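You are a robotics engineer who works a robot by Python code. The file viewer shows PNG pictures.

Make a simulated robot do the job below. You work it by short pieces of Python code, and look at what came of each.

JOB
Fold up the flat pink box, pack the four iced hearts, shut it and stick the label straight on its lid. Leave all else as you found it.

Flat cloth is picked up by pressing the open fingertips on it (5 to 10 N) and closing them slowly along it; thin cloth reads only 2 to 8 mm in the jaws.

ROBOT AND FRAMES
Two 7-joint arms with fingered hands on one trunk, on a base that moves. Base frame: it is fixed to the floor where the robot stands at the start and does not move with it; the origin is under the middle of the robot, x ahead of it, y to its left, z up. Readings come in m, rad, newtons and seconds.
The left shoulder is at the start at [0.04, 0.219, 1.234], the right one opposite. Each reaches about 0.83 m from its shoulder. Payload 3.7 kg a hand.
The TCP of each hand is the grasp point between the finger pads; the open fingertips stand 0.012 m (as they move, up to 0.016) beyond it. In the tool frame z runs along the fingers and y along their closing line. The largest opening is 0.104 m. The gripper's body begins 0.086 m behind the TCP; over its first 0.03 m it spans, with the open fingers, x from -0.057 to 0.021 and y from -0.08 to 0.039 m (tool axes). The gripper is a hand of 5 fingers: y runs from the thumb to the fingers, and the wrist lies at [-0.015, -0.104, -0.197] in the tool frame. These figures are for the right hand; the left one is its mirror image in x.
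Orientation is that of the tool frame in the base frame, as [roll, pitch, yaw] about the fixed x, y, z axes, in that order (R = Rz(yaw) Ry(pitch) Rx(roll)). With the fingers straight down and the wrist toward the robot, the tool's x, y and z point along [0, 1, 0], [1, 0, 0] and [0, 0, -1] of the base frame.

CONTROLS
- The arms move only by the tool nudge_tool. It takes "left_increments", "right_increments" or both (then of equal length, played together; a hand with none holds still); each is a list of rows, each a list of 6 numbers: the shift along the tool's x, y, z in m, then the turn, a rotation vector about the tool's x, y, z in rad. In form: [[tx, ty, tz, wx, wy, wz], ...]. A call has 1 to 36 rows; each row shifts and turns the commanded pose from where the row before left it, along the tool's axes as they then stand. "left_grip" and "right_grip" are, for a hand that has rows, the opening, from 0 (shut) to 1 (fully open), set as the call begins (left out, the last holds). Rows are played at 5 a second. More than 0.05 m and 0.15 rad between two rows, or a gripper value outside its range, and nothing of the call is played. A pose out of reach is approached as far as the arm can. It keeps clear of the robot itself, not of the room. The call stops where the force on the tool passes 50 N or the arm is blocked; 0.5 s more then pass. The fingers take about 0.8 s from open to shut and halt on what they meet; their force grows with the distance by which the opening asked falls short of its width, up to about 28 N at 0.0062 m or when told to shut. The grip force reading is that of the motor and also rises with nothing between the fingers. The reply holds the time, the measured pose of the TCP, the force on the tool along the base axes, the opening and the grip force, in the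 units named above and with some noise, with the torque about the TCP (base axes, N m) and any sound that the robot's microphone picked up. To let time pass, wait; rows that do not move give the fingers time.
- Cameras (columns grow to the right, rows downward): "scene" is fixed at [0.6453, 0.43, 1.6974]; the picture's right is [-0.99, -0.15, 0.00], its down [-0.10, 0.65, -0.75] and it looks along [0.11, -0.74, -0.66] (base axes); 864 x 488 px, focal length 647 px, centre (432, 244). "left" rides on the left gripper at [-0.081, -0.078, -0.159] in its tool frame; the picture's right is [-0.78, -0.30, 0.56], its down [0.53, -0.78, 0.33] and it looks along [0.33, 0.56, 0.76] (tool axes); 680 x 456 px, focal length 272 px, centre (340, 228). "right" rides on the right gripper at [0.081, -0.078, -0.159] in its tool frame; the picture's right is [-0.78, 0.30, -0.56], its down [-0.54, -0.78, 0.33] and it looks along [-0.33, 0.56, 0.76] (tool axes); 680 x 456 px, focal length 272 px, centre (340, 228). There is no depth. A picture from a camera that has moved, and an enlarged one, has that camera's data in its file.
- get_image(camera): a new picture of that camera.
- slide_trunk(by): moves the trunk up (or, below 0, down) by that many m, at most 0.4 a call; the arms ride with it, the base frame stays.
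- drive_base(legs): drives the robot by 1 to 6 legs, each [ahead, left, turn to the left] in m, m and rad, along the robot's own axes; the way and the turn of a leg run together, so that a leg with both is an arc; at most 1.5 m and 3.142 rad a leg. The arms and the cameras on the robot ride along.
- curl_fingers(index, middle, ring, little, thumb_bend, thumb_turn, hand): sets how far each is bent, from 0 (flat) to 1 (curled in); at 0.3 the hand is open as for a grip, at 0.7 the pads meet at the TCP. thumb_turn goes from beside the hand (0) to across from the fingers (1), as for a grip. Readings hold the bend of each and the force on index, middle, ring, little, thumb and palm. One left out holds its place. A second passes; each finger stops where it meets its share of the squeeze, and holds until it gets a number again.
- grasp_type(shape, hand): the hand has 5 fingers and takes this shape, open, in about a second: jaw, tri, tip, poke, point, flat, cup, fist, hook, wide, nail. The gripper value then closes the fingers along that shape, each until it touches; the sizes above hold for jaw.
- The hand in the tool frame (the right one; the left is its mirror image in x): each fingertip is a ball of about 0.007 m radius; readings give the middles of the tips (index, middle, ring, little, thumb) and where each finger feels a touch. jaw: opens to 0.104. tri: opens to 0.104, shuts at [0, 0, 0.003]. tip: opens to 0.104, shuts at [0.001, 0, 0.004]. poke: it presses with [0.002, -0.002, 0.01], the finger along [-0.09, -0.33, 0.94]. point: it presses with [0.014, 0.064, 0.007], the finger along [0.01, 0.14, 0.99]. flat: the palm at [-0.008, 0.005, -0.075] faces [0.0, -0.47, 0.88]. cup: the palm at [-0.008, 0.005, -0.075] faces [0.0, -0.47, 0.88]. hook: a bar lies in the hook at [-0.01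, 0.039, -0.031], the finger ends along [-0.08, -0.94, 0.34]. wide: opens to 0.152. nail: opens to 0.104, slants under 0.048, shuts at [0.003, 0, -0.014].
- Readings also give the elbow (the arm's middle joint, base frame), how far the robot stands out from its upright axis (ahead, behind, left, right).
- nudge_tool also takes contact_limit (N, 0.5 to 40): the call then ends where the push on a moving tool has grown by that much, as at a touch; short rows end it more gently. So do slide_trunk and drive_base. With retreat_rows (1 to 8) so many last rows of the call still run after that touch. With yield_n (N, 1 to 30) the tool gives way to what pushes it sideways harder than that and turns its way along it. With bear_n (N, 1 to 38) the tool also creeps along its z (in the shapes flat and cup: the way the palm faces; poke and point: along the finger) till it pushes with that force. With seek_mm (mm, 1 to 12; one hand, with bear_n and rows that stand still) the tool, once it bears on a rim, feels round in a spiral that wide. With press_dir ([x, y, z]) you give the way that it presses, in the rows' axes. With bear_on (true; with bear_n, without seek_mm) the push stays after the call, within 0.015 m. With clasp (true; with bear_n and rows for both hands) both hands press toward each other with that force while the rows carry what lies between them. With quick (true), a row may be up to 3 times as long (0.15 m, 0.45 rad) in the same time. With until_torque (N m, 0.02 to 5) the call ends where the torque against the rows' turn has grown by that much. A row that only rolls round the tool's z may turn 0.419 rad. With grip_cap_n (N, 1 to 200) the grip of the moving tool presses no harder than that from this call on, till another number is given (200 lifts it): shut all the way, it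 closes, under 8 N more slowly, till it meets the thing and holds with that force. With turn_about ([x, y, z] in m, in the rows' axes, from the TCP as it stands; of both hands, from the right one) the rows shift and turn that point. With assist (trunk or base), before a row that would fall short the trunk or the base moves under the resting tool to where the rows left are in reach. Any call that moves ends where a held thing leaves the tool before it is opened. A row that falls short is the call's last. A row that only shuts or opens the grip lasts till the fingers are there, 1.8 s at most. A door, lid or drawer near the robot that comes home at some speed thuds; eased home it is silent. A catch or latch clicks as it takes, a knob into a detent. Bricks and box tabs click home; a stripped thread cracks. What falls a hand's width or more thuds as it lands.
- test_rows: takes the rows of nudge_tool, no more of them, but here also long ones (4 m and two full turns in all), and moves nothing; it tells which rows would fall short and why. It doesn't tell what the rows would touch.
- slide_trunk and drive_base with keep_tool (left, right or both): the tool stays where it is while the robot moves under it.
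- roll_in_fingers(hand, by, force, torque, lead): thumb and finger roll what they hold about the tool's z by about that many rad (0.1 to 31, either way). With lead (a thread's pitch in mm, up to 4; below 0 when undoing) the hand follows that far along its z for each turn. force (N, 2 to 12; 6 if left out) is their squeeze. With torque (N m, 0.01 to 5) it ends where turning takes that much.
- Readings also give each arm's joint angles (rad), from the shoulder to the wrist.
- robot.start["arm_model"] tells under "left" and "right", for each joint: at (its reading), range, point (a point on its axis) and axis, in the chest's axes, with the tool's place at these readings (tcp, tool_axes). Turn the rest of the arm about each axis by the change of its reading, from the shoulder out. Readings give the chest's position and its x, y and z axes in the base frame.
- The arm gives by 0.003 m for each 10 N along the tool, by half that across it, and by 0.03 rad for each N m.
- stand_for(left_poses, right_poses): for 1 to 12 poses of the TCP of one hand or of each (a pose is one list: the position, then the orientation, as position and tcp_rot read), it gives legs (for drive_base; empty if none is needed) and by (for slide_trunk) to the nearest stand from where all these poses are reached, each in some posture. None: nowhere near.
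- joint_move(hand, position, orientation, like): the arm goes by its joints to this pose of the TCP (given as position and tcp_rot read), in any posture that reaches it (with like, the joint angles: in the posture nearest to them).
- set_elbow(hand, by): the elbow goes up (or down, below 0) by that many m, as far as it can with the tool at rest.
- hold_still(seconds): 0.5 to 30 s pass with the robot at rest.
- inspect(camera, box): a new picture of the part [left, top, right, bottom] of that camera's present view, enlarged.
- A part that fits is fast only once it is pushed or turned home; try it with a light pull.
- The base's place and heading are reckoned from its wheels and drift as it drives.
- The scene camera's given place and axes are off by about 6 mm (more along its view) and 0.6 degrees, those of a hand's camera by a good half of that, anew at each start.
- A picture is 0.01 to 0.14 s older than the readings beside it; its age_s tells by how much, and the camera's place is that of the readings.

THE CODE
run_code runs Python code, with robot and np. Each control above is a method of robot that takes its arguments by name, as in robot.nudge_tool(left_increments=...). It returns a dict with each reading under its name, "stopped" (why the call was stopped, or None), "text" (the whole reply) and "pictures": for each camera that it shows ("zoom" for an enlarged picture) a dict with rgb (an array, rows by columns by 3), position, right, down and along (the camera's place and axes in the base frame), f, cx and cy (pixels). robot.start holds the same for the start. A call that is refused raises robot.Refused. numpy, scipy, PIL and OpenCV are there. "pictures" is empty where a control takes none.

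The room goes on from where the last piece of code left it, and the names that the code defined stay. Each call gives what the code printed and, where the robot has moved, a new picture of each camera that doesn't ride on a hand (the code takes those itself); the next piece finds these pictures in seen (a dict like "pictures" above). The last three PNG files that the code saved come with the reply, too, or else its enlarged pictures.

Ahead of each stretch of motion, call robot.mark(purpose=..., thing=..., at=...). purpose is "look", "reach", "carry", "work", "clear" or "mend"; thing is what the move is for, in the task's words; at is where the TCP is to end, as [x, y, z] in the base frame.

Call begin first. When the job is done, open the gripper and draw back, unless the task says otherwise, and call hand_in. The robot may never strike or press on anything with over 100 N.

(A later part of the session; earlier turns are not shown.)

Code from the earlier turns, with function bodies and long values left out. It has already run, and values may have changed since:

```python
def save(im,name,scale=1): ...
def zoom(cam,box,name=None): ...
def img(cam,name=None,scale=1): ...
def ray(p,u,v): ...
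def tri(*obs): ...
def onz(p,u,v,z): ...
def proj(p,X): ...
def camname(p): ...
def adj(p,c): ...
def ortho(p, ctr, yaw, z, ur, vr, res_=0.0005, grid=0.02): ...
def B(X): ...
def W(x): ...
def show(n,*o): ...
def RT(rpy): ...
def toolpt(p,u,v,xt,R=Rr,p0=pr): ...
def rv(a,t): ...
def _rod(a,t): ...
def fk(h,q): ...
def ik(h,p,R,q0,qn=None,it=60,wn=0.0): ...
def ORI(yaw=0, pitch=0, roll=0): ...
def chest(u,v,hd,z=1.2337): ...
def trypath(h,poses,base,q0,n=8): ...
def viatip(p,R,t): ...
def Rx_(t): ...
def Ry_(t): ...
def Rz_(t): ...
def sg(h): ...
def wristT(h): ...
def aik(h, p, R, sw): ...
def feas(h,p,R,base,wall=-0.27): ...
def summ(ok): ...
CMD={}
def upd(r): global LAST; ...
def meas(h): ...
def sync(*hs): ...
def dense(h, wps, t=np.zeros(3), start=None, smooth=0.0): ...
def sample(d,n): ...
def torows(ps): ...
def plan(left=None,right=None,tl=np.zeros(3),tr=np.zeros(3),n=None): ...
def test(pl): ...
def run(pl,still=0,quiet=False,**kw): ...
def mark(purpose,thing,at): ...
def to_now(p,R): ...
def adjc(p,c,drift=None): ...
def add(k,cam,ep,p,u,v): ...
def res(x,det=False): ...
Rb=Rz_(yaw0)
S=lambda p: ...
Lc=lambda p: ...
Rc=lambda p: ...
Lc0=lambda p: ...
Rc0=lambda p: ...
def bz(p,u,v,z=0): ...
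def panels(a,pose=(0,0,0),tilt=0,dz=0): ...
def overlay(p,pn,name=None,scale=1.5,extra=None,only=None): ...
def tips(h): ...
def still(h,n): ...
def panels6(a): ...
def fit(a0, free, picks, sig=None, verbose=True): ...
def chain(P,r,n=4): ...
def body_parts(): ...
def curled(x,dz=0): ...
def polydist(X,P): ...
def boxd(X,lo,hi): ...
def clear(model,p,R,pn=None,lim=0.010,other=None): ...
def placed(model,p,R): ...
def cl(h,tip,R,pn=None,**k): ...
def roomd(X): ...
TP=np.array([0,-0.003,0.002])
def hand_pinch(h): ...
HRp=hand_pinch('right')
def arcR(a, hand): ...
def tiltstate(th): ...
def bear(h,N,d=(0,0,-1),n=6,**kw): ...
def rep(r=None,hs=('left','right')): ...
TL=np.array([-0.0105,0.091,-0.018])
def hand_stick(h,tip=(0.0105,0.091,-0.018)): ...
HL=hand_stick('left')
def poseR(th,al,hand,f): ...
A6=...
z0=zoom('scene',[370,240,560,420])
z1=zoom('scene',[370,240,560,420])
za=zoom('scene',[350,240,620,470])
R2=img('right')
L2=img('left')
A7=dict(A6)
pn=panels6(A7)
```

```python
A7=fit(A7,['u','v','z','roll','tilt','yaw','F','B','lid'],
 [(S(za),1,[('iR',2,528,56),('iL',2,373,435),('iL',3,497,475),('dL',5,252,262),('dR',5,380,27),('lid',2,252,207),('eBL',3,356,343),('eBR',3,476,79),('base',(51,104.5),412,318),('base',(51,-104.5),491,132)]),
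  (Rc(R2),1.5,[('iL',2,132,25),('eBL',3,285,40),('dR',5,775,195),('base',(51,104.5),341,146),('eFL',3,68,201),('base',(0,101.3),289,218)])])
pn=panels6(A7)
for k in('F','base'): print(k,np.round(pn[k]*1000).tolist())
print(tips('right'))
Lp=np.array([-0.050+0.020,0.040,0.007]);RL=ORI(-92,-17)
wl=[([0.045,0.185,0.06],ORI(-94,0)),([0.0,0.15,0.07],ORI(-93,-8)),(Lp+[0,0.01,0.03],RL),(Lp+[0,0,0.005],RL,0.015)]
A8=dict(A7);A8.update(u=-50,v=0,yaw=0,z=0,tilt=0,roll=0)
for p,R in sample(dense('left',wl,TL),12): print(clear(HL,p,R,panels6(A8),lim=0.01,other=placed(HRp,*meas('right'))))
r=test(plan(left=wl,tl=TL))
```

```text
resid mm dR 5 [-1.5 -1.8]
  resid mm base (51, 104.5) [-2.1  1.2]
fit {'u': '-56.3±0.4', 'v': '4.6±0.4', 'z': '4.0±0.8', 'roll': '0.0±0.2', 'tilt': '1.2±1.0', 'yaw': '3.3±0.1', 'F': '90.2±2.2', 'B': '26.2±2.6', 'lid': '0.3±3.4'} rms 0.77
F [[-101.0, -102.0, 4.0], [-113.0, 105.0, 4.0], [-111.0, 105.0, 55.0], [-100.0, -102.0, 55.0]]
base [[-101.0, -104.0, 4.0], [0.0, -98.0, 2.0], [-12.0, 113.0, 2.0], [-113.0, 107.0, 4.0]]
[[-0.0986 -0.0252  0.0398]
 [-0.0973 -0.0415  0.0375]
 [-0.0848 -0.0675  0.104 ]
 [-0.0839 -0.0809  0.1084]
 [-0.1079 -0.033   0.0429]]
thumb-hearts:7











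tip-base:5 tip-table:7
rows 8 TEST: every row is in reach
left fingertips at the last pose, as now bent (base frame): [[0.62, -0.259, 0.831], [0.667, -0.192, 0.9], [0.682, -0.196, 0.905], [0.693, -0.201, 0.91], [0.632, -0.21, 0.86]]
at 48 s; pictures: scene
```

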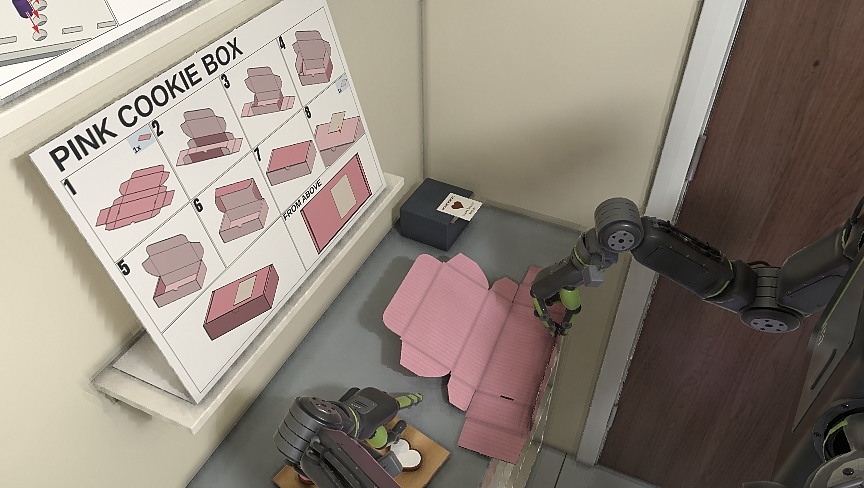

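```python
p,R=CMD['right'];pP=p+R@TP
pl=plan(left=wl,tl=TL,right=[(pP+[0.004,-0.002,-0.0035],Rz_(np.radians(-3))@R,0.002)],tr=TP)
mark('reach','base of the pink box (hold it down)',Lp-RL@TL)
r=run(pl)
CMD['left']=CMD['left']
r=run(plan(left=[(Lp+[0,0,-0.001],RL,0.003)],tl=TL),quiet=True)
r=bear('left',10,n=5)
rep(hs=('right',))
R2=img('right','a.png',1.5);L2=img('left','b.png',1.5)
```

```text
extra {'right_touch': [[0.0105, -0.003, 0.0048], [-0.007, -0.0017, 0.0055], None, None, [0.0029, -0.0047, 0.001]]}
left tcp [-0.0167  0.1309  0.0209] err [-0.4 -1.  -0.5] 0.007 F [ 1.4 -0.3 -0.1] M [-0.03 -0.01 -0.03] w 0.0437 ff [0.0, 0.0, 0.0, 0.0, 0.0, 0.0]
    q [1.021, 0.328, -1.278, 1.356, 1.216, -1.244, -0.539] elbow [-0.152  0.426  0.258] index [-33.5  43.2   8.3] [-0.0133, 0.088, -0.0141]
right tcp [-0.0935 -0.0391  0.0395] err [ 1.6 -1.9  0.9] 0.009 F [0.5 0.7 0.8] M [ 0.01 -0.06  0.04] w 0.0 ff [9.7, 11.6, 0.1, 0.0, 21.7, 0.1]
    q [0.279, 0.318, -0.337, 1.951, 0.415, -1.669, 0.375] elbow [-0.401 -0.158  0.128] index [-93.2 -28.5  36.7] [0.0102, 0.0011, 0.0039]
extra {'left_touch': [[-0.0128, 0.09, -0.0114], None, None, None, None], 'right_touch': [[0.0104, -0.003, 0.0041], [-0.0067, -0.0018, 0.0045], None, None, [0.003, -0.0048, 0.0014]]}
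{'left_mean force': [0.82, 2.62, 6.78], 'left_still pressing with': 10, 'left_touch': [[-0.0129, 0.0905, -0.0128], None, None, None, None], 'right_mean force': [-0.01, -1.16, -0.84], 'right_touch': [[0.0108, -0.0024, 0.0033], [-0.0071, -0.0018, 0.0054], None, None, [0.0036, -0.005, 0.0007]]}
left tcp [-0.0173  0.1299  0.0134] err [0. 0. 0.] 0.000 F [0.1 4.3 9.1] M [-0.72  0.19 -0.09] w 0.0442 ff [8.7, 0.0, 0.0, 0.0, 0.0, 0.0]
    q [1.004, 0.33, -1.269, 1.34, 1.222, -1.216, -0.567] elbow [-0.154  0.425  0.254] index [-34.1  39.7   4. ] [-0.0133, 0.0899, -0.0156]
[0.06, 1.0, 1.0, 1.0, 0.98, 0.87] [-0.0133, 0.0899, -0.0156] [[-0.0341  0.0397  0.004 ]
 [-0.0082  0.1214  0.0706]
 [ 0.0069  0.1218  0.0761]]
right tcp [-0.0935 -0.0387  0.039 ] err [ 1.6 -1.4  0.4] 0.012 F [-0.  -1.7 -0.7] M [-0.05 -0.13  0.03] w 0.0 ff [10.2, 11.4, 0.1, 0.0, 21.7, 0.1]
    q [0.278, 0.318, -0.339, 1.95, 0.412, -1.662, 0.372] elbow [-0.403 -0.157  0.127] index [-93.3 -28.1  36.2] [0.0102, 0.0011, 0.0039]
at 52 s; pictures: scene, a.png, b.png
```

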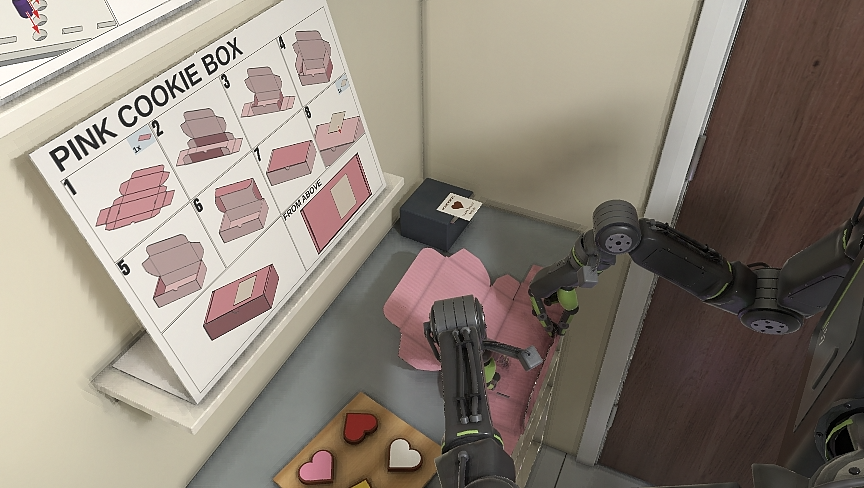

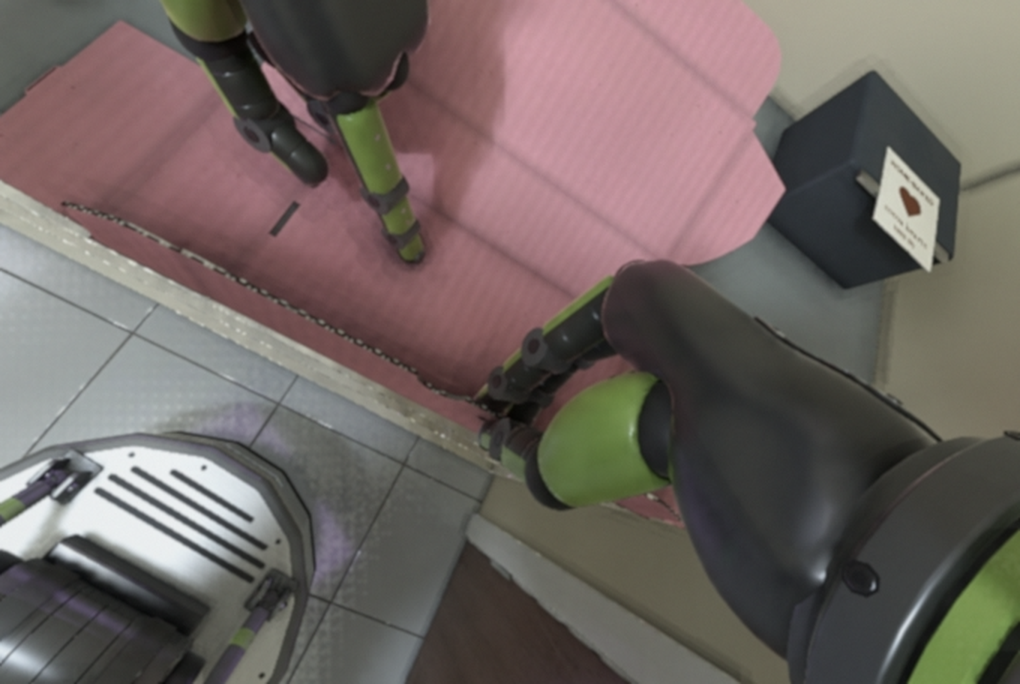

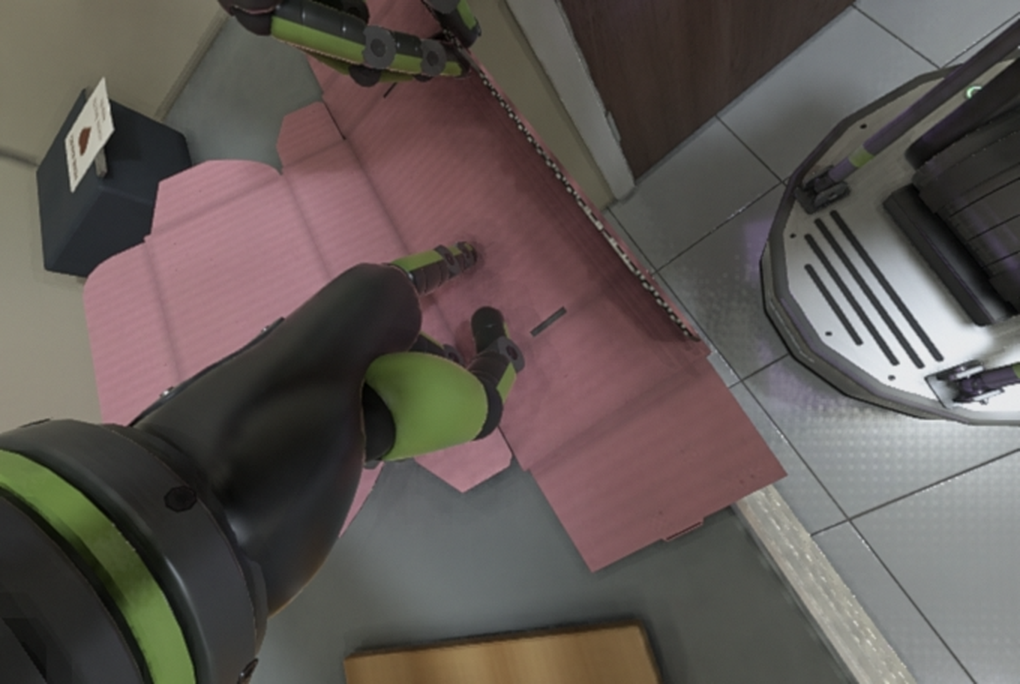

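```python
A8=fit(A8,['u','v','z','yaw','F','B','lid'],
 [(Lc(L2),1.5,[('iL',2,592,572),('iL',3,786,473),('eBL',3,462,492),('eFL',3,697,339),('base',(0,101.3),548,322),('dR',5,159,182),('base',(51,-104.5),345,139)]),
  (Rc(R2),1.5,[('iL',2,121,19),('dR',5,785,189),('eFL',3,62,204),('base',(0,101.3),285,219)])])
pn=panels6(A8);print(np.round(pn['F']*1000));print(tips('right'))
overlay(Lc(L2),pn,'a.png')
```

```text
resid mm iL 3 [3.  0.6]
  resid mm eFL 3 [ 0.8 -2.6]
  resid mm iL 2 [3.  0.2]
  resid mm base (0, 101.3) [ 2.9 -1.4]
fit {'u': '-49.2±0.8', 'v': '-0.4±0.5', 'z': '3.0±0.8', 'yaw': '1.3±0.2', 'F': '89.9±2.4', 'B': '39.9±5.6', 'lid': '-20.5±8.2'} rms 1.21
[[ -97. -105.    2.]
 [-102.  102.    2.]
 [-102.  102.   53.]
 [ -97. -105.   53.]]
[[-0.0933 -0.0281  0.0362]
 [-0.0927 -0.0445  0.0339]
 [-0.0815 -0.0708  0.1005]
 [-0.0812 -0.0843  0.1049]
 [-0.1029 -0.0355  0.0393]]
at 52 s; pictures: a.png
```

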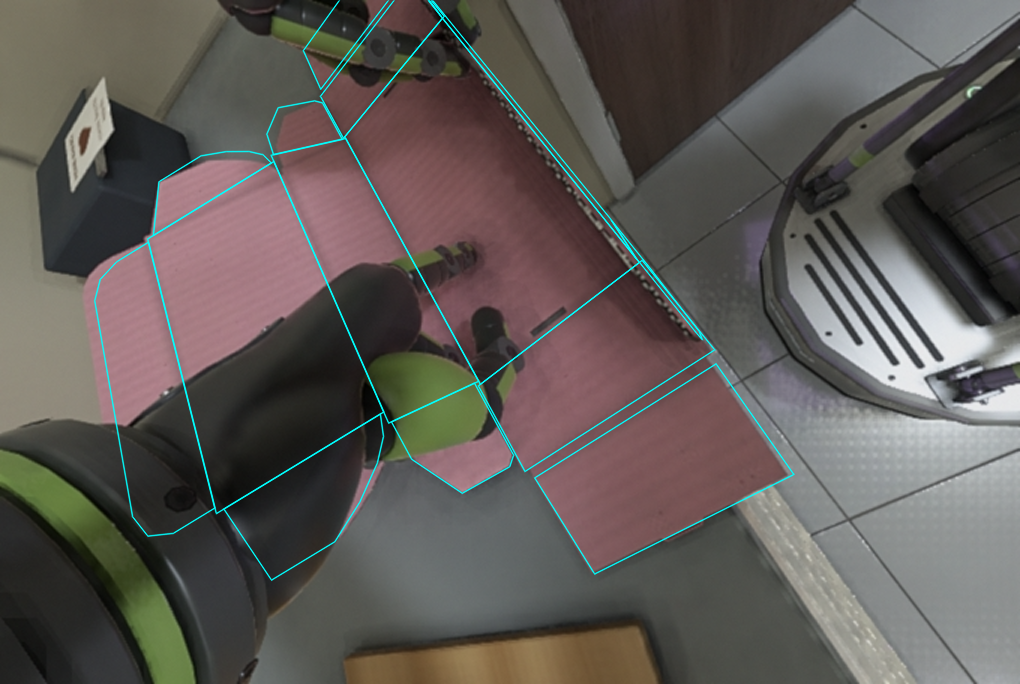

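```python
TT=np.array([0.001,-0.0185,0.003]);cF=np.array([-0.0987,-0.036,0.0])
def thumbarc(al,r=0.039):
    a=np.radians(al);return cF+np.array([-r*np.cos(a)-0.0068*np.sin(a),0,r*np.sin(a)-0.0068*np.cos(a)])
Rf=ORI(1,-17)
wt=[(thumbarc(a),Rf,0.007) for a in (95,107,119,131)]
pl=plan(right=wt,tr=TT);r=test(pl);assert 'short' not in r['text']
mark('work','front wall of the pink box (over-fold)',pl['right'][-1][0])
r=run(pl,right_grip=0.2,still=2)
print(tips('right'),thumbarc(131))
R2=img('right','a.png',1.5);L2=img('left','b.png',1.5)
```

```text
rows 6 TEST: every row is in reach
right fingertips at the last pose, as now bent (base frame): [[0.575, -0.32, 0.849], [0.571, -0.337, 0.849], [0.58, -0.357, 0.917], [0.577, -0.369, 0.923], [0.564, -0.324, 0.854]]
extra {'left_mean force': [1.64, 1.75, 8.99], 'left_still pressing with': 10, 'left_touch': [[-0.0122, 0.0911, -0.0133], None, None, None, None], 'right_mean force': [-2.07, 0.16, 1.57], 'right_touch': [None, None, None, None, [0.0, -0.017, 0.0043]]}
right tcp [-0.0616 -0.0372  0.0303] err [-1.9 -0.5 -1.1] 0.011 F [-2.7 -0.9  0.9] M [ 0.02 -0.02  0.03] w 0.0245 ff [0.0, 0.0, 0.0, 0.1, 2.6, 0.0]
    q [0.422, 0.269, -0.449, 1.773, 0.318, -1.689, 0.344] elbow [-0.358 -0.146  0.141] index [-46.4 -28.4  21.7] [0.0087, 0.0171, 0.0038]
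[[-0.0464 -0.0284  0.0217]
 [-0.0454 -0.045   0.0204]
 [-0.0526 -0.0612  0.0851]
 [-0.0507 -0.0728  0.0918]
 [-0.0838 -0.0386  0.0337]] [-0.0782 -0.036   0.0339]
at 54 s; pictures: scene, a.png, b.png
```

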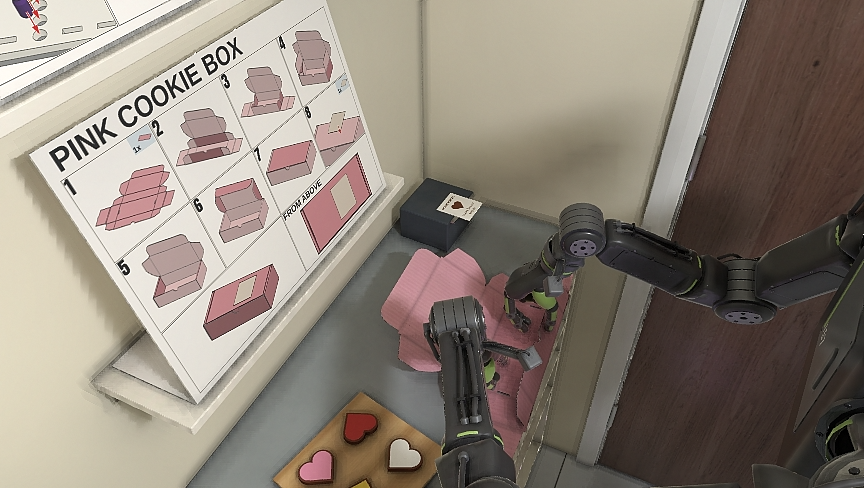

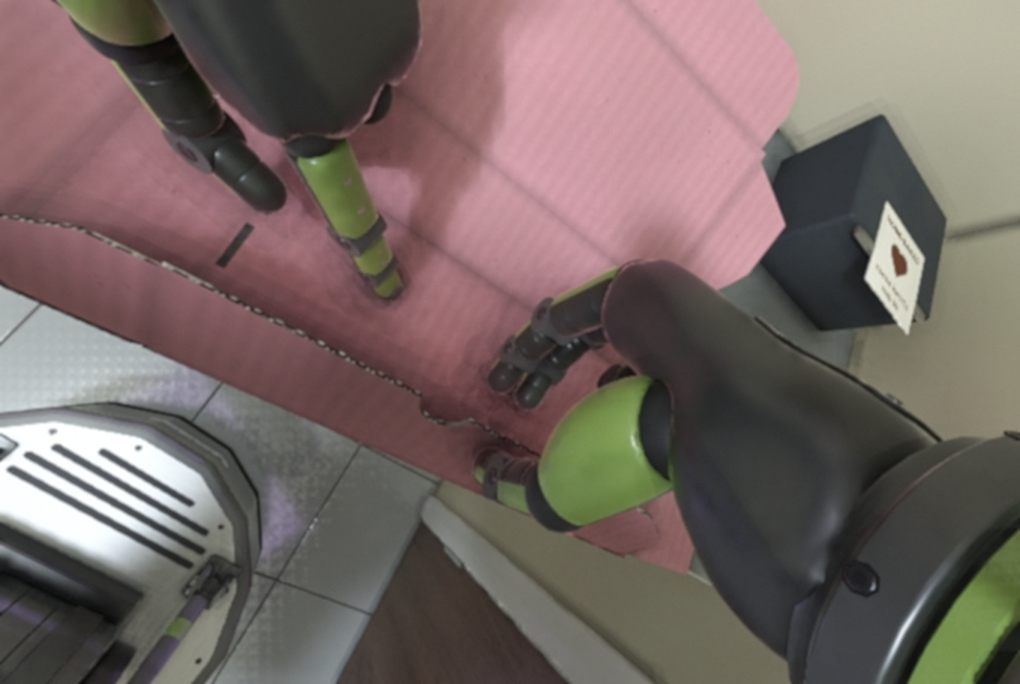

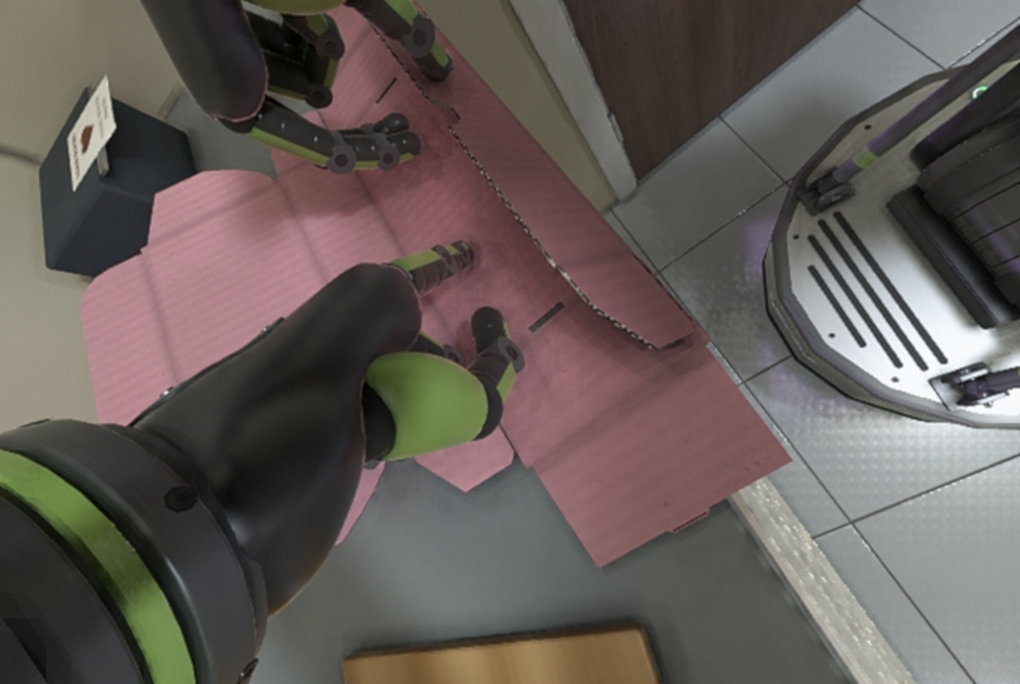

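```python
A8.update(B=28,lid=-1)
A9=fit(A8,['u','v','z','yaw','F'],
 [(Lc(L2),1.5,[('iL',2,602,567),('iL',3,792,461),('eBL',3,465,491),('eFL',3,655,349),('base',(0,101.3),547,317),('base',(0,-101.3),386,90),('F',(11,50.5),450,127)]),
  (Rc(R2),1.5,[('base',(0,101.3),235,245),('F',(11,50.5),420,397)])])
overlay(Lc(L2),panels6(A9),'a.png')
```

```text
resid mm base (0, 101.3) [3.4 0.4]
  resid mm F (11, 50.5) [ 2.7 -0.9]
fit {'u': '-46.1±0.7', 'v': '-3.5±0.5', 'z': '0.5±0.9', 'yaw': '3.2±0.3', 'F': '121.2±1.6'} rms 1.10
at 54 s; pictures: a.png
```

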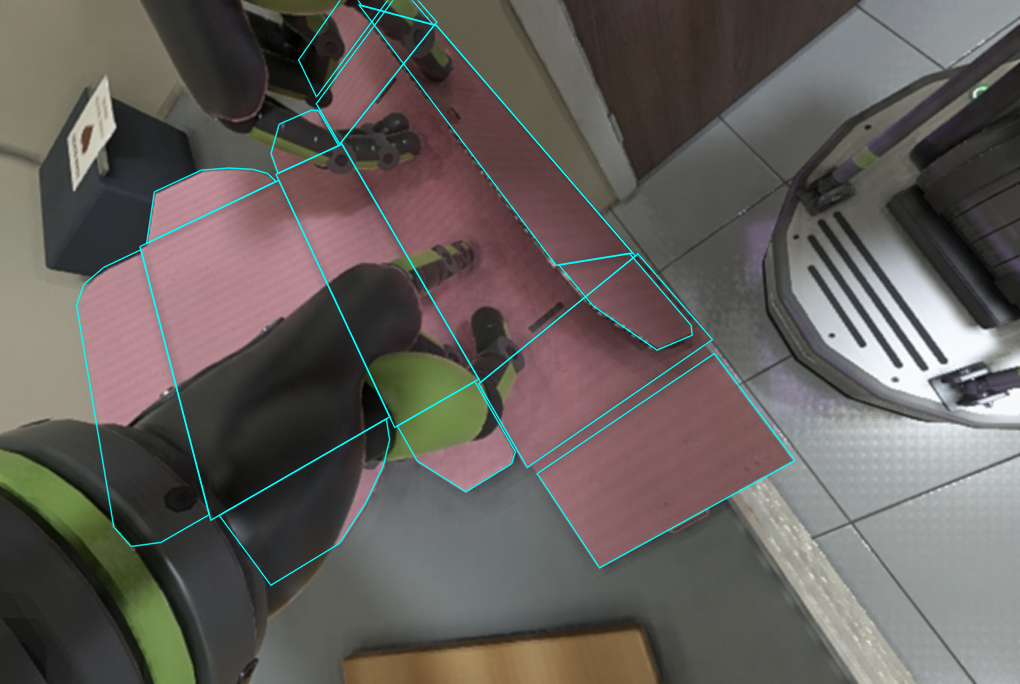

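```python
cF=np.array([-0.0950,-0.036,0.0])
r=run(plan(right=[(thumbarc(137),Rf,0.005)],tr=TT))
La=img('left');print(tips('right')[4])
r=run(still('right',3),right_grip=0.9)
R2=img('right','a.png',1.5);L2=img('left','b.png',1.5);save(La['rgb'],'c.png',1.5)
```

```text
extra {'left_still pressing with': 10, 'left_touch': [[-0.0116, 0.0915, -0.0137], None, None, None, None], 'right_touch': [None, None, None, None, [0.0009, -0.0167, 0.005]]}
right tcp [-0.0533 -0.0391  0.029 ] err [-0.7 -2.4 -0.1] 0.010 F [-2.5 -0.8  0.8] M [-0.02  0.01  0.  ] w 0.0242 ff [0.1, 0.0, 0.0, 0.1, 2.5, 0.0]
    q [0.438, 0.262, -0.452, 1.742, 0.318, -1.676, 0.337] elbow [-0.353 -0.15   0.142] index [-38.1 -30.2  20.4] [0.0087, 0.0171, 0.0038]
[-0.075  -0.0393  0.0326]
extra {'left_mean force': [1.5, 1.82, 9.4], 'left_still pressing with': 10, 'left_touch': [[-0.0117, 0.091, -0.0133], None, None, None, None], 'right_mean force': [-0.67, 0.28, 0.73], 'right_touch': [None, None, None, None, [0.0008, -0.0495, -0.0064]]}
right tcp [-0.0527 -0.0373  0.0287] err [-0.2 -0.7 -0.4] 0.012 F [-0.7  0.6 -0.4] M [-0.02  0.03 -0.04] w 0.0916 ff [0.0, 0.0, 0.1, 0.0, 1.3, 0.0]
    q [0.438, 0.262, -0.45, 1.742, 0.318, -1.676, 0.339] elbow [-0.353 -0.15   0.142] index [ -3.3 -29.1   9.6] [0.0079, 0.0529, 0.0041]
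at 57 s; pictures: scene, a.png, b.png, c.png
```

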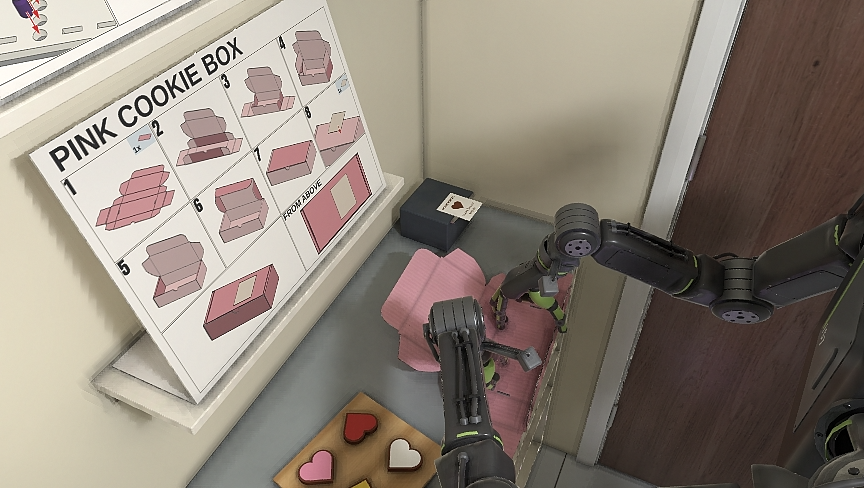

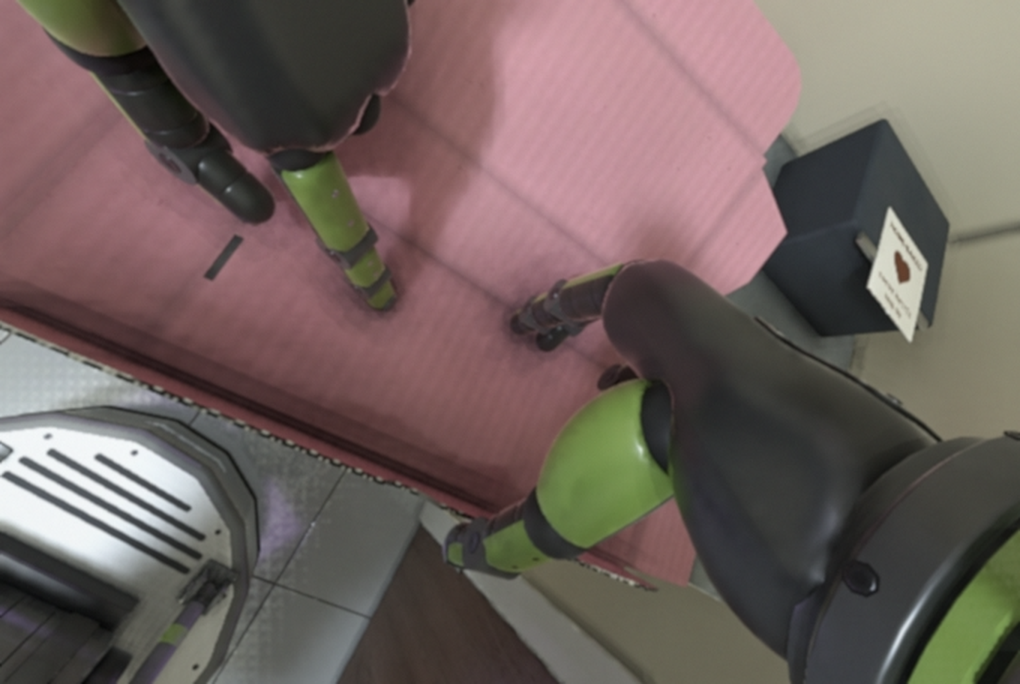

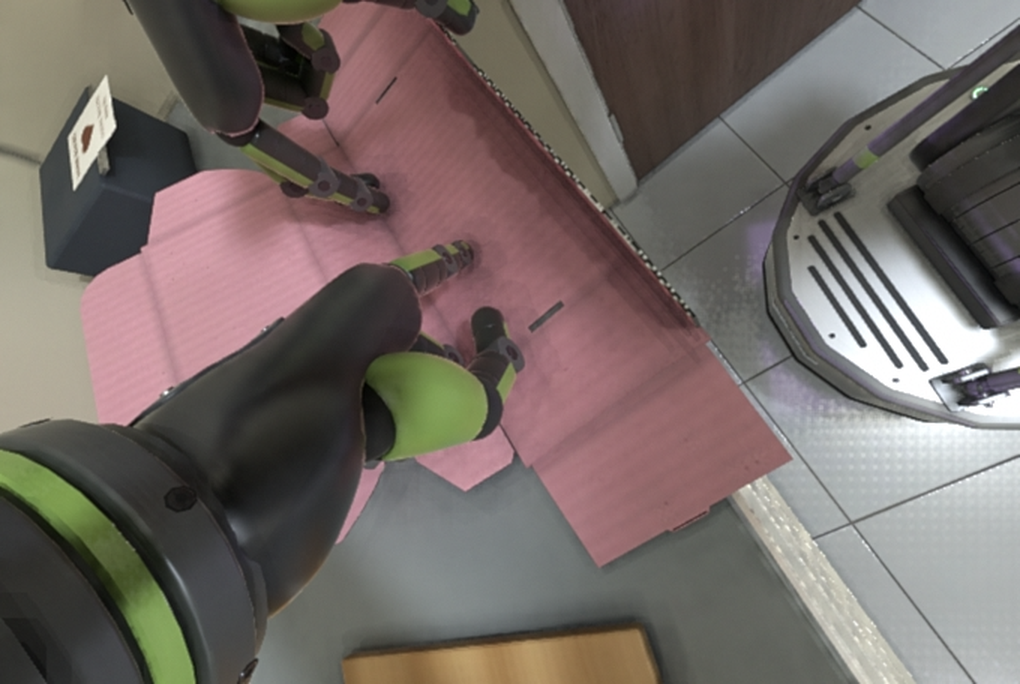

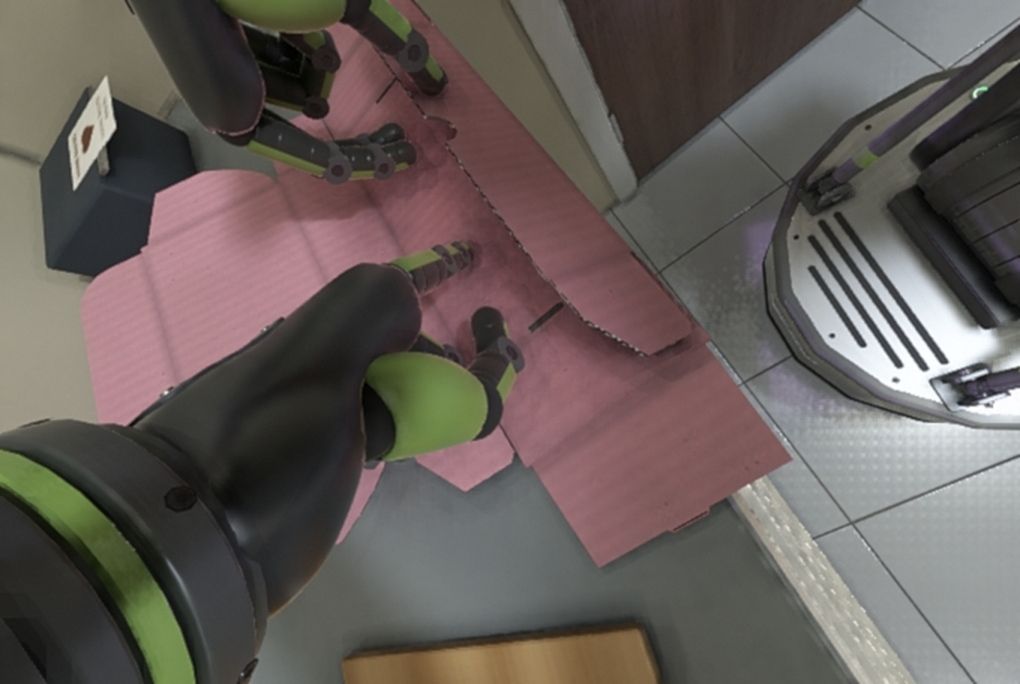

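```python
Aa=fit(A9,['F'],[(Lc(La),1.5,[('eFL',3,645,355),('F',(11,50.5),445,143)])])
Ab=fit(A9,['F'],[(Lc(L2),1.5,[('eFL',3,699,328)]),(Rc(R2),1.5,[('eFR',3,657,589),('F',(11,50.5),420,492)])])
r=upd(robot.hold_still(seconds=2.0));print(r['text'])
print(Rb.T@np.array(r['right_mean force']))
```

```text
fit {'F': '132.5±1.2'} rms 0.72
  resid mm eFL 3 [-1.6 -4.3]
  resid mm F (11, 50.5) [-12.1  -3.2]
fit {'F': '89.5±2.0'} rms 5.07
time_s: 59.1
left_position: [0.6624, -0.1834, 0.8346]
left_tcp_rot: [-2.874, -0.006, -0.332]
left_contact_force: [1.6, 2.3, 9.6]
left_mean force: [1.54, 1.71, 9.55]
left_still pressing with: 10
left_moment: [-0.73, 0.36, 0.04]
left_gripper_width: 0.0456
left_grasp_force: 4.6
left_shape: fingers
left_bend: [0.05, 1.0, 1.0, 1.0, 0.98, 0.87]
left_finger forces: [9.4, 0.1, 0.0, 0.0, 0.0, 0.0]
left_fingertips: [[-0.0127, 0.0913, -0.0171], [0.0096, -0.0077, -0.0572], [0.0247, -0.0101, -0.0622], [0.0374, -0.01, -0.0676], [-0.018, 0.0308, -0.0268]]
left_touch: [[-0.0126, 0.0914, -0.0127], -, -, -, -]
left_joint angles: [0.998, 0.33, -1.267, 1.337, 1.222, -1.208, -0.569]
left_elbow: [0.6169, 0.1446, 1.0745]
right_position: [0.5786, -0.3313, 0.8499]
right_tcp_rot: [-2.853, 0.006, 1.29]
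right_contact_force: [-1.6, 0.6, -0.7]
right_mean force: [-0.97, -0.06, 0.08]
right_moment: [-0.02, -0.01, 0.02]
right_gripper_width: 0.088
right_grasp_force: 0.0
right_shape: tri
right_bend: [0.34, 0.34, 0.95, 0.96, 0.38, 0.97]
right_finger forces: [0.0, 0.0, 0.1, 0.1, 0.9, 0.0]
right_fingertips: [[0.0079, 0.0529, 0.0041], [-0.0085, 0.0538, 0.0043], [-0.0244, -0.0073, -0.0549], [-0.0361, -0.0075, -0.0617], [0.0022, -0.0536, 0.0022]]
right_touch: [-, -, -, -, [0.003, -0.0469, -0.0066]]
right_joint angles: [0.436, 0.262, -0.45, 1.744, 0.316, -1.674, 0.339]
right_elbow: [0.2571, -0.3465, 0.9618]
trunk travel left (down, up): [-0.471, 0.001]
robot x, y, heading: [0.2137, -0.0047, -0.445]
stands out: [0.554, 0.287, 0.379, 0.361]
chest position: [0.2173, -0.0048, 1.2343]
chest axes: [[0.9051, -0.4251, -0.0018], [0.4251, 0.9051, -0.0002], [0.0017, -0.0005, 1.0]]
[-0.9108 -0.3391  0.08  ]
at 59 s; pictures: scene
```

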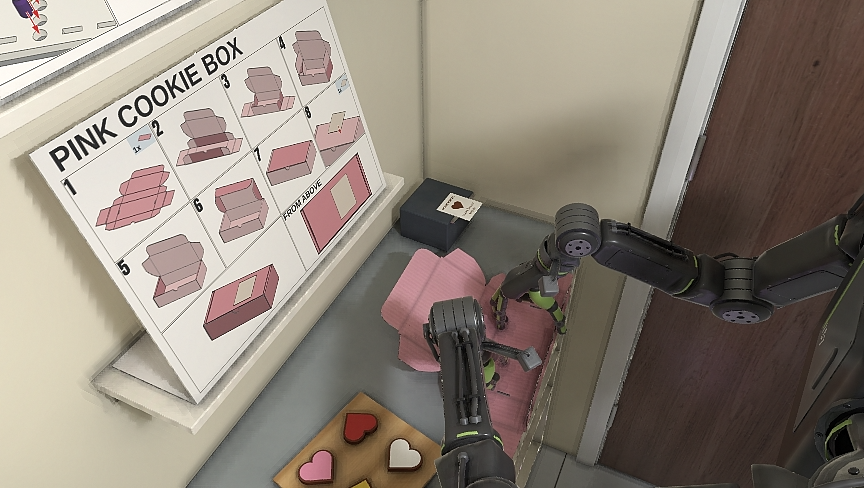

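```python
def R_(f): return ORI(2,-17+14*f)
wt=[(thumbarc(a),R_(f),0.008) for a,f in ((140,0.2),(150,0.5),(160,0.8),(170,1.0))]
pl=plan(right=wt,tr=TT);r=test(pl);assert 'short' not in r['text']
mark('work','front wall of the pink box (crease it flat)',pl['right'][-1][0])
pl={'right':[pl['right'][0]]*2+pl['right']}
r=run(pl,right_grip=0.2,still=2)
print(tips('right'),thumbarc(170));rep(hs=('left',))
R2=img('right','a.png',1.5);L2=img('left','b.png',1.5)
```

```text
rows 5 TEST: every row is in reach
right fingertips at the last pose, as now bent (base frame): [[0.645, -0.342, 0.831], [0.642, -0.358, 0.831], [0.581, -0.358, 0.893], [0.578, -0.368, 0.9], [0.541, -0.318, 0.837]]
extra {'left_mean force': [2.81, 0.8, 9.38], 'left_still pressing with': 10, 'left_touch': [[-0.0096, 0.0916, -0.0136], None, None, None, None], 'right_mean force': [-9.66, 2.7, 18.28], 'right_touch': [None, None, None, None, [0.0001, -0.0238, 0.0091]]}
right tcp [-0.0414 -0.0364  0.0241] err [-2.3 -0.1  8.6] 0.010 F [-10.3   0.2  16.1] M [-0.05  0.52  0.03] w 0.0229 ff [0.1, 0.0, 0.0, 0.0, 19.8, 0.0]
    q [0.316, 0.305, -0.45, 1.843, 0.232, -1.424, 0.344] elbow [-0.39  -0.152  0.131] index [-23.5 -26.9  19. ] [0.009, 0.0185, 0.0039]
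[[-0.0235 -0.0269  0.019 ]
 [-0.0227 -0.0452  0.019 ]
 [-0.0445 -0.0615  0.0812]
 [-0.0441 -0.0722  0.0863]
 [-0.0653 -0.0386  0.0214]] [-0.0578 -0.036   0.0135]
left tcp [-0.017   0.1308  0.0118] err [ 0.2  0.9 -1.6] 0.011 F [3.3 1.3 8.4] M [-0.83  0.05  0.26] w 0.046 ff [9.4, 0.0, 0.0, 0.0, 0.0, 0.0]
    q [0.997, 0.326, -1.267, 1.328, 1.218, -1.204, -0.571] elbow [-0.159  0.426  0.252] index [-30.   38.5   4.4] [-0.0102, 0.0912, -0.0178]
at 63 s; pictures: scene, a.png, b.png
```

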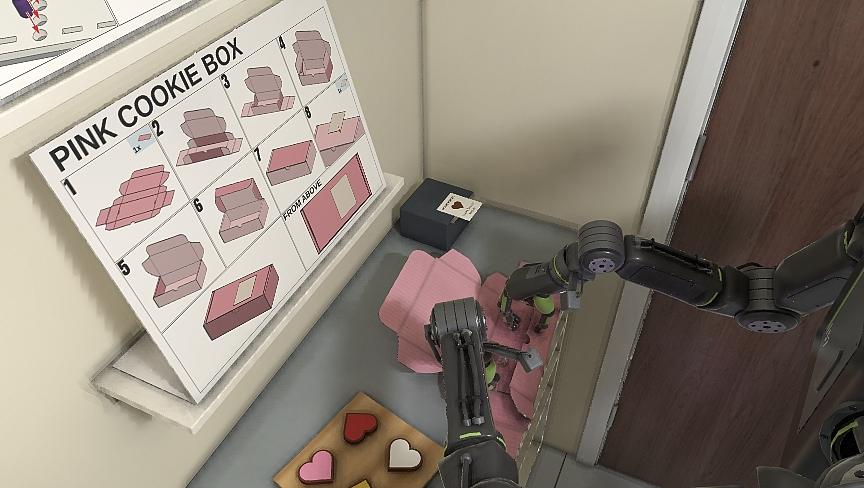

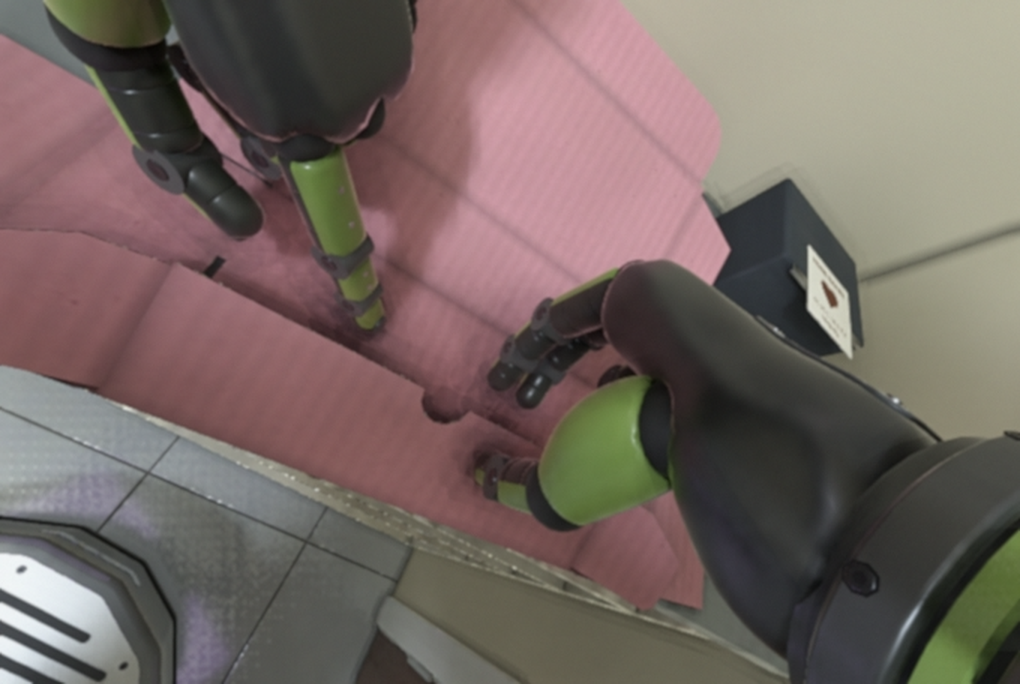

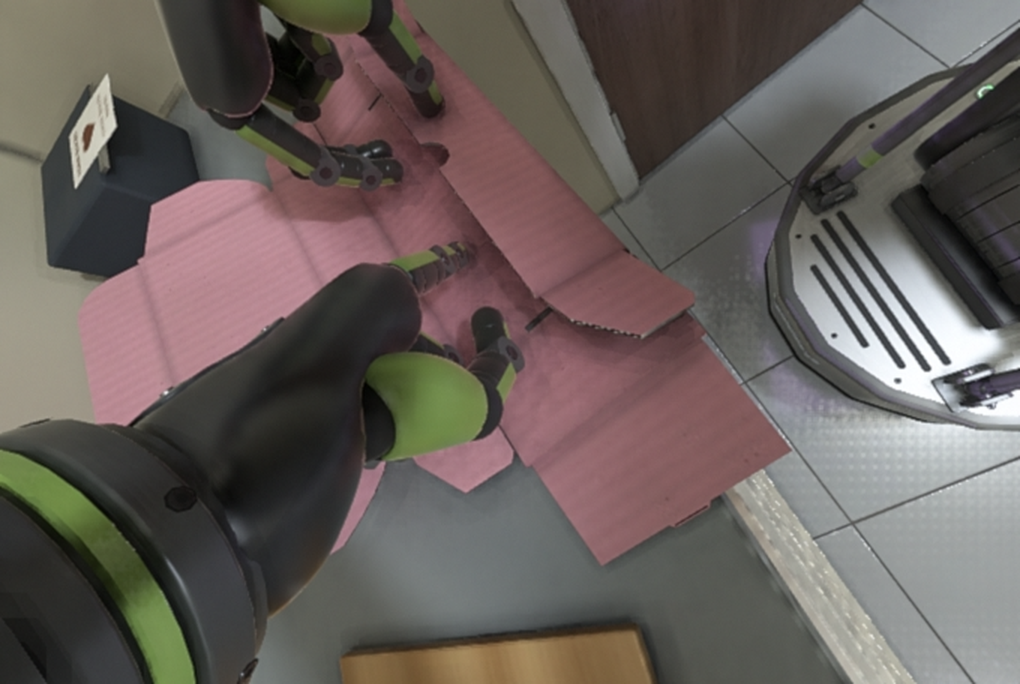

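```python
Ac=fit(dict(A9,F=150,eFL=-20),['u','v','yaw','F','eFL'],[(Lc(L2),1.5,[('iL',2,603,563),('iL',3,790,451),('eBL',3,467,491),('eFL',3,641,337),('F',2,542,296),('F',(11,50.5),439,170)]),(Rc(R2),1.5,[('F',2,176,262),('F',(11,50.5),427,388)])])
mark('clear','front wall of the pink box',[-0.10,-0.036,0.03])
r=run(plan(right=[([-0.050,-0.036,0.036],ORI(2,-8),0.012),([-0.095,-0.036,0.032],ORI(2,-10),0.015)]),right_grip=1.0,still=2)
print(tips('right'))
R2=img('right','a.png',1.5);L2=img('left','b.png',1.5)
```

```text
resid mm F 2 [ 2.8 -0.7]
fit {'u': '-42.4±1.0', 'v': '-3.9±0.5', 'yaw': '4.9±0.3', 'F': '146.4±1.9', 'eFL': '-21.8±2.2'} rms 0.95
extra {'left_mean force': [2.92, 2.01, 10.54], 'left_still pressing with': 10, 'left_touch': [[-0.0114, 0.0916, -0.0128], None, None, None, None], 'right_mean force': [-0.13, 0.22, 0.23]}
right tcp [-0.0939 -0.0382  0.0317] err [ 1.1 -2.2 -0.3] 0.012 F [ 0.3 -0.9 -0.4] M [-0.   -0.02  0.  ] w 0.0973 ff [0.0, 0.1, 0.1, 0.1, 0.1, 0.0]
    q [0.253, 0.34, -0.436, 1.998, 0.269, -1.606, 0.375] elbow [-0.413 -0.163  0.123] index [-36.1 -28.5  19. ] [0.0081, 0.0593, 0.0029]
[[-0.0361 -0.0285  0.019 ]
 [-0.0355 -0.0441  0.0182]
 [-0.0909 -0.0631  0.0888]
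 [-0.0901 -0.0738  0.094 ]
 [-0.1514 -0.0395  0.0404]]
at 67 s; pictures: scene, a.png, b.png
```

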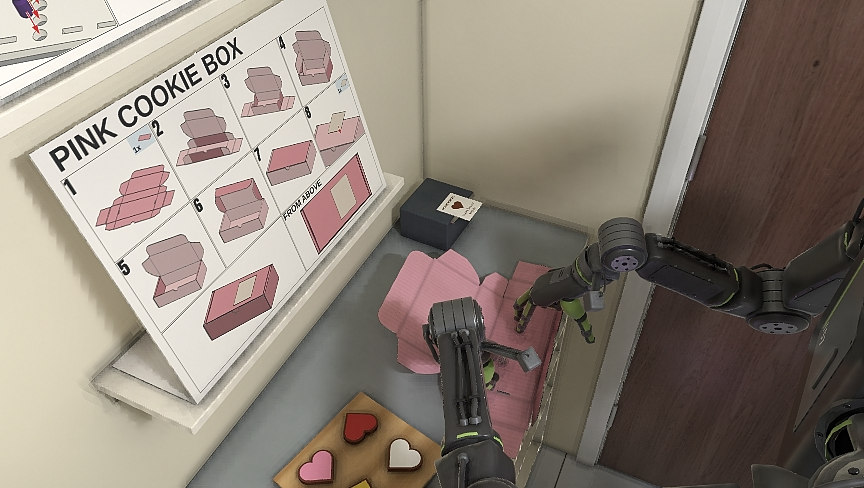

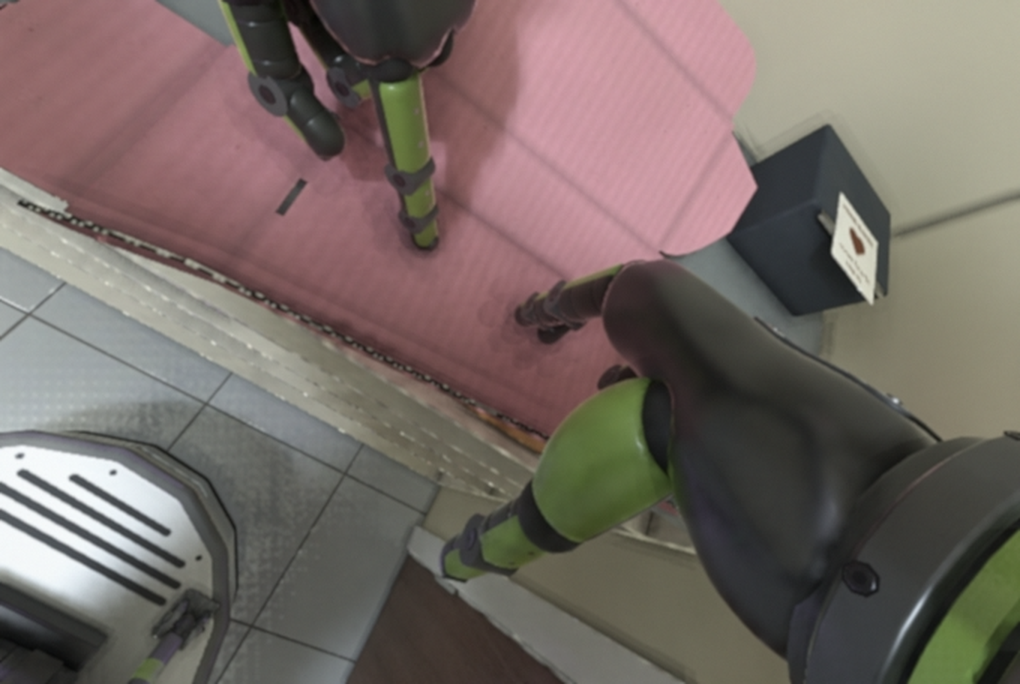

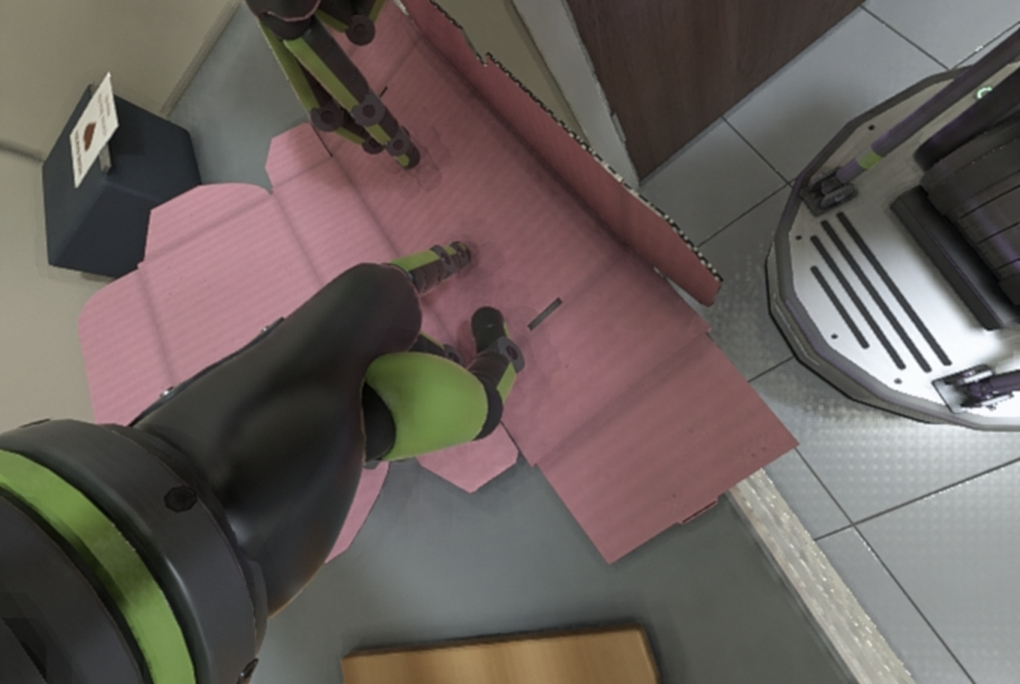

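```python
A10=fit(dict(Ac,F=65,eFL=-8,B=27),['u','v','yaw','F','eFL','oL','B'],[(Lc(L2),1.5,[('iL',2,610,563),('iL',3,799,443),('eBL',3,471,492),('eFL',3,721,279),('F',(11,50.5),489,54),('base',(0,101.3),545,314),('oL',3,709,331),('dR',5,151,210),('base',(51,-104.5),331,156)]),(Rc(R2),1.5,[('eFL',3,18,201),('base',(0,101.3),291,196),('dR',5,757,187),('oL',3,63,210)])])
overlay(Lc(L2),panels6(A10),'a.png');overlay(Rc(R2),panels6(A10),'b.png')
zc=zoom('left',[380,100,540,240],'c.png')
```

```text
resid mm base (51, -104.5) [3.  0.4]
  resid mm eFL 3 [3.8 0.5]
  resid mm base (0, 101.3) [3.3 0.5]
  resid mm oL 3 [5.4 0.5]
fit {'u': '-40.4±0.5', 'v': '-4.4±0.5', 'yaw': '6.1±0.2', 'F': '77.3±1.3', 'eFL': '-7.5±1.7', 'oL': '-0.8±1.4', 'B': '28.1±0.4'} rms 1.51
at 69 s; pictures: a.png, b.png, c.png
```

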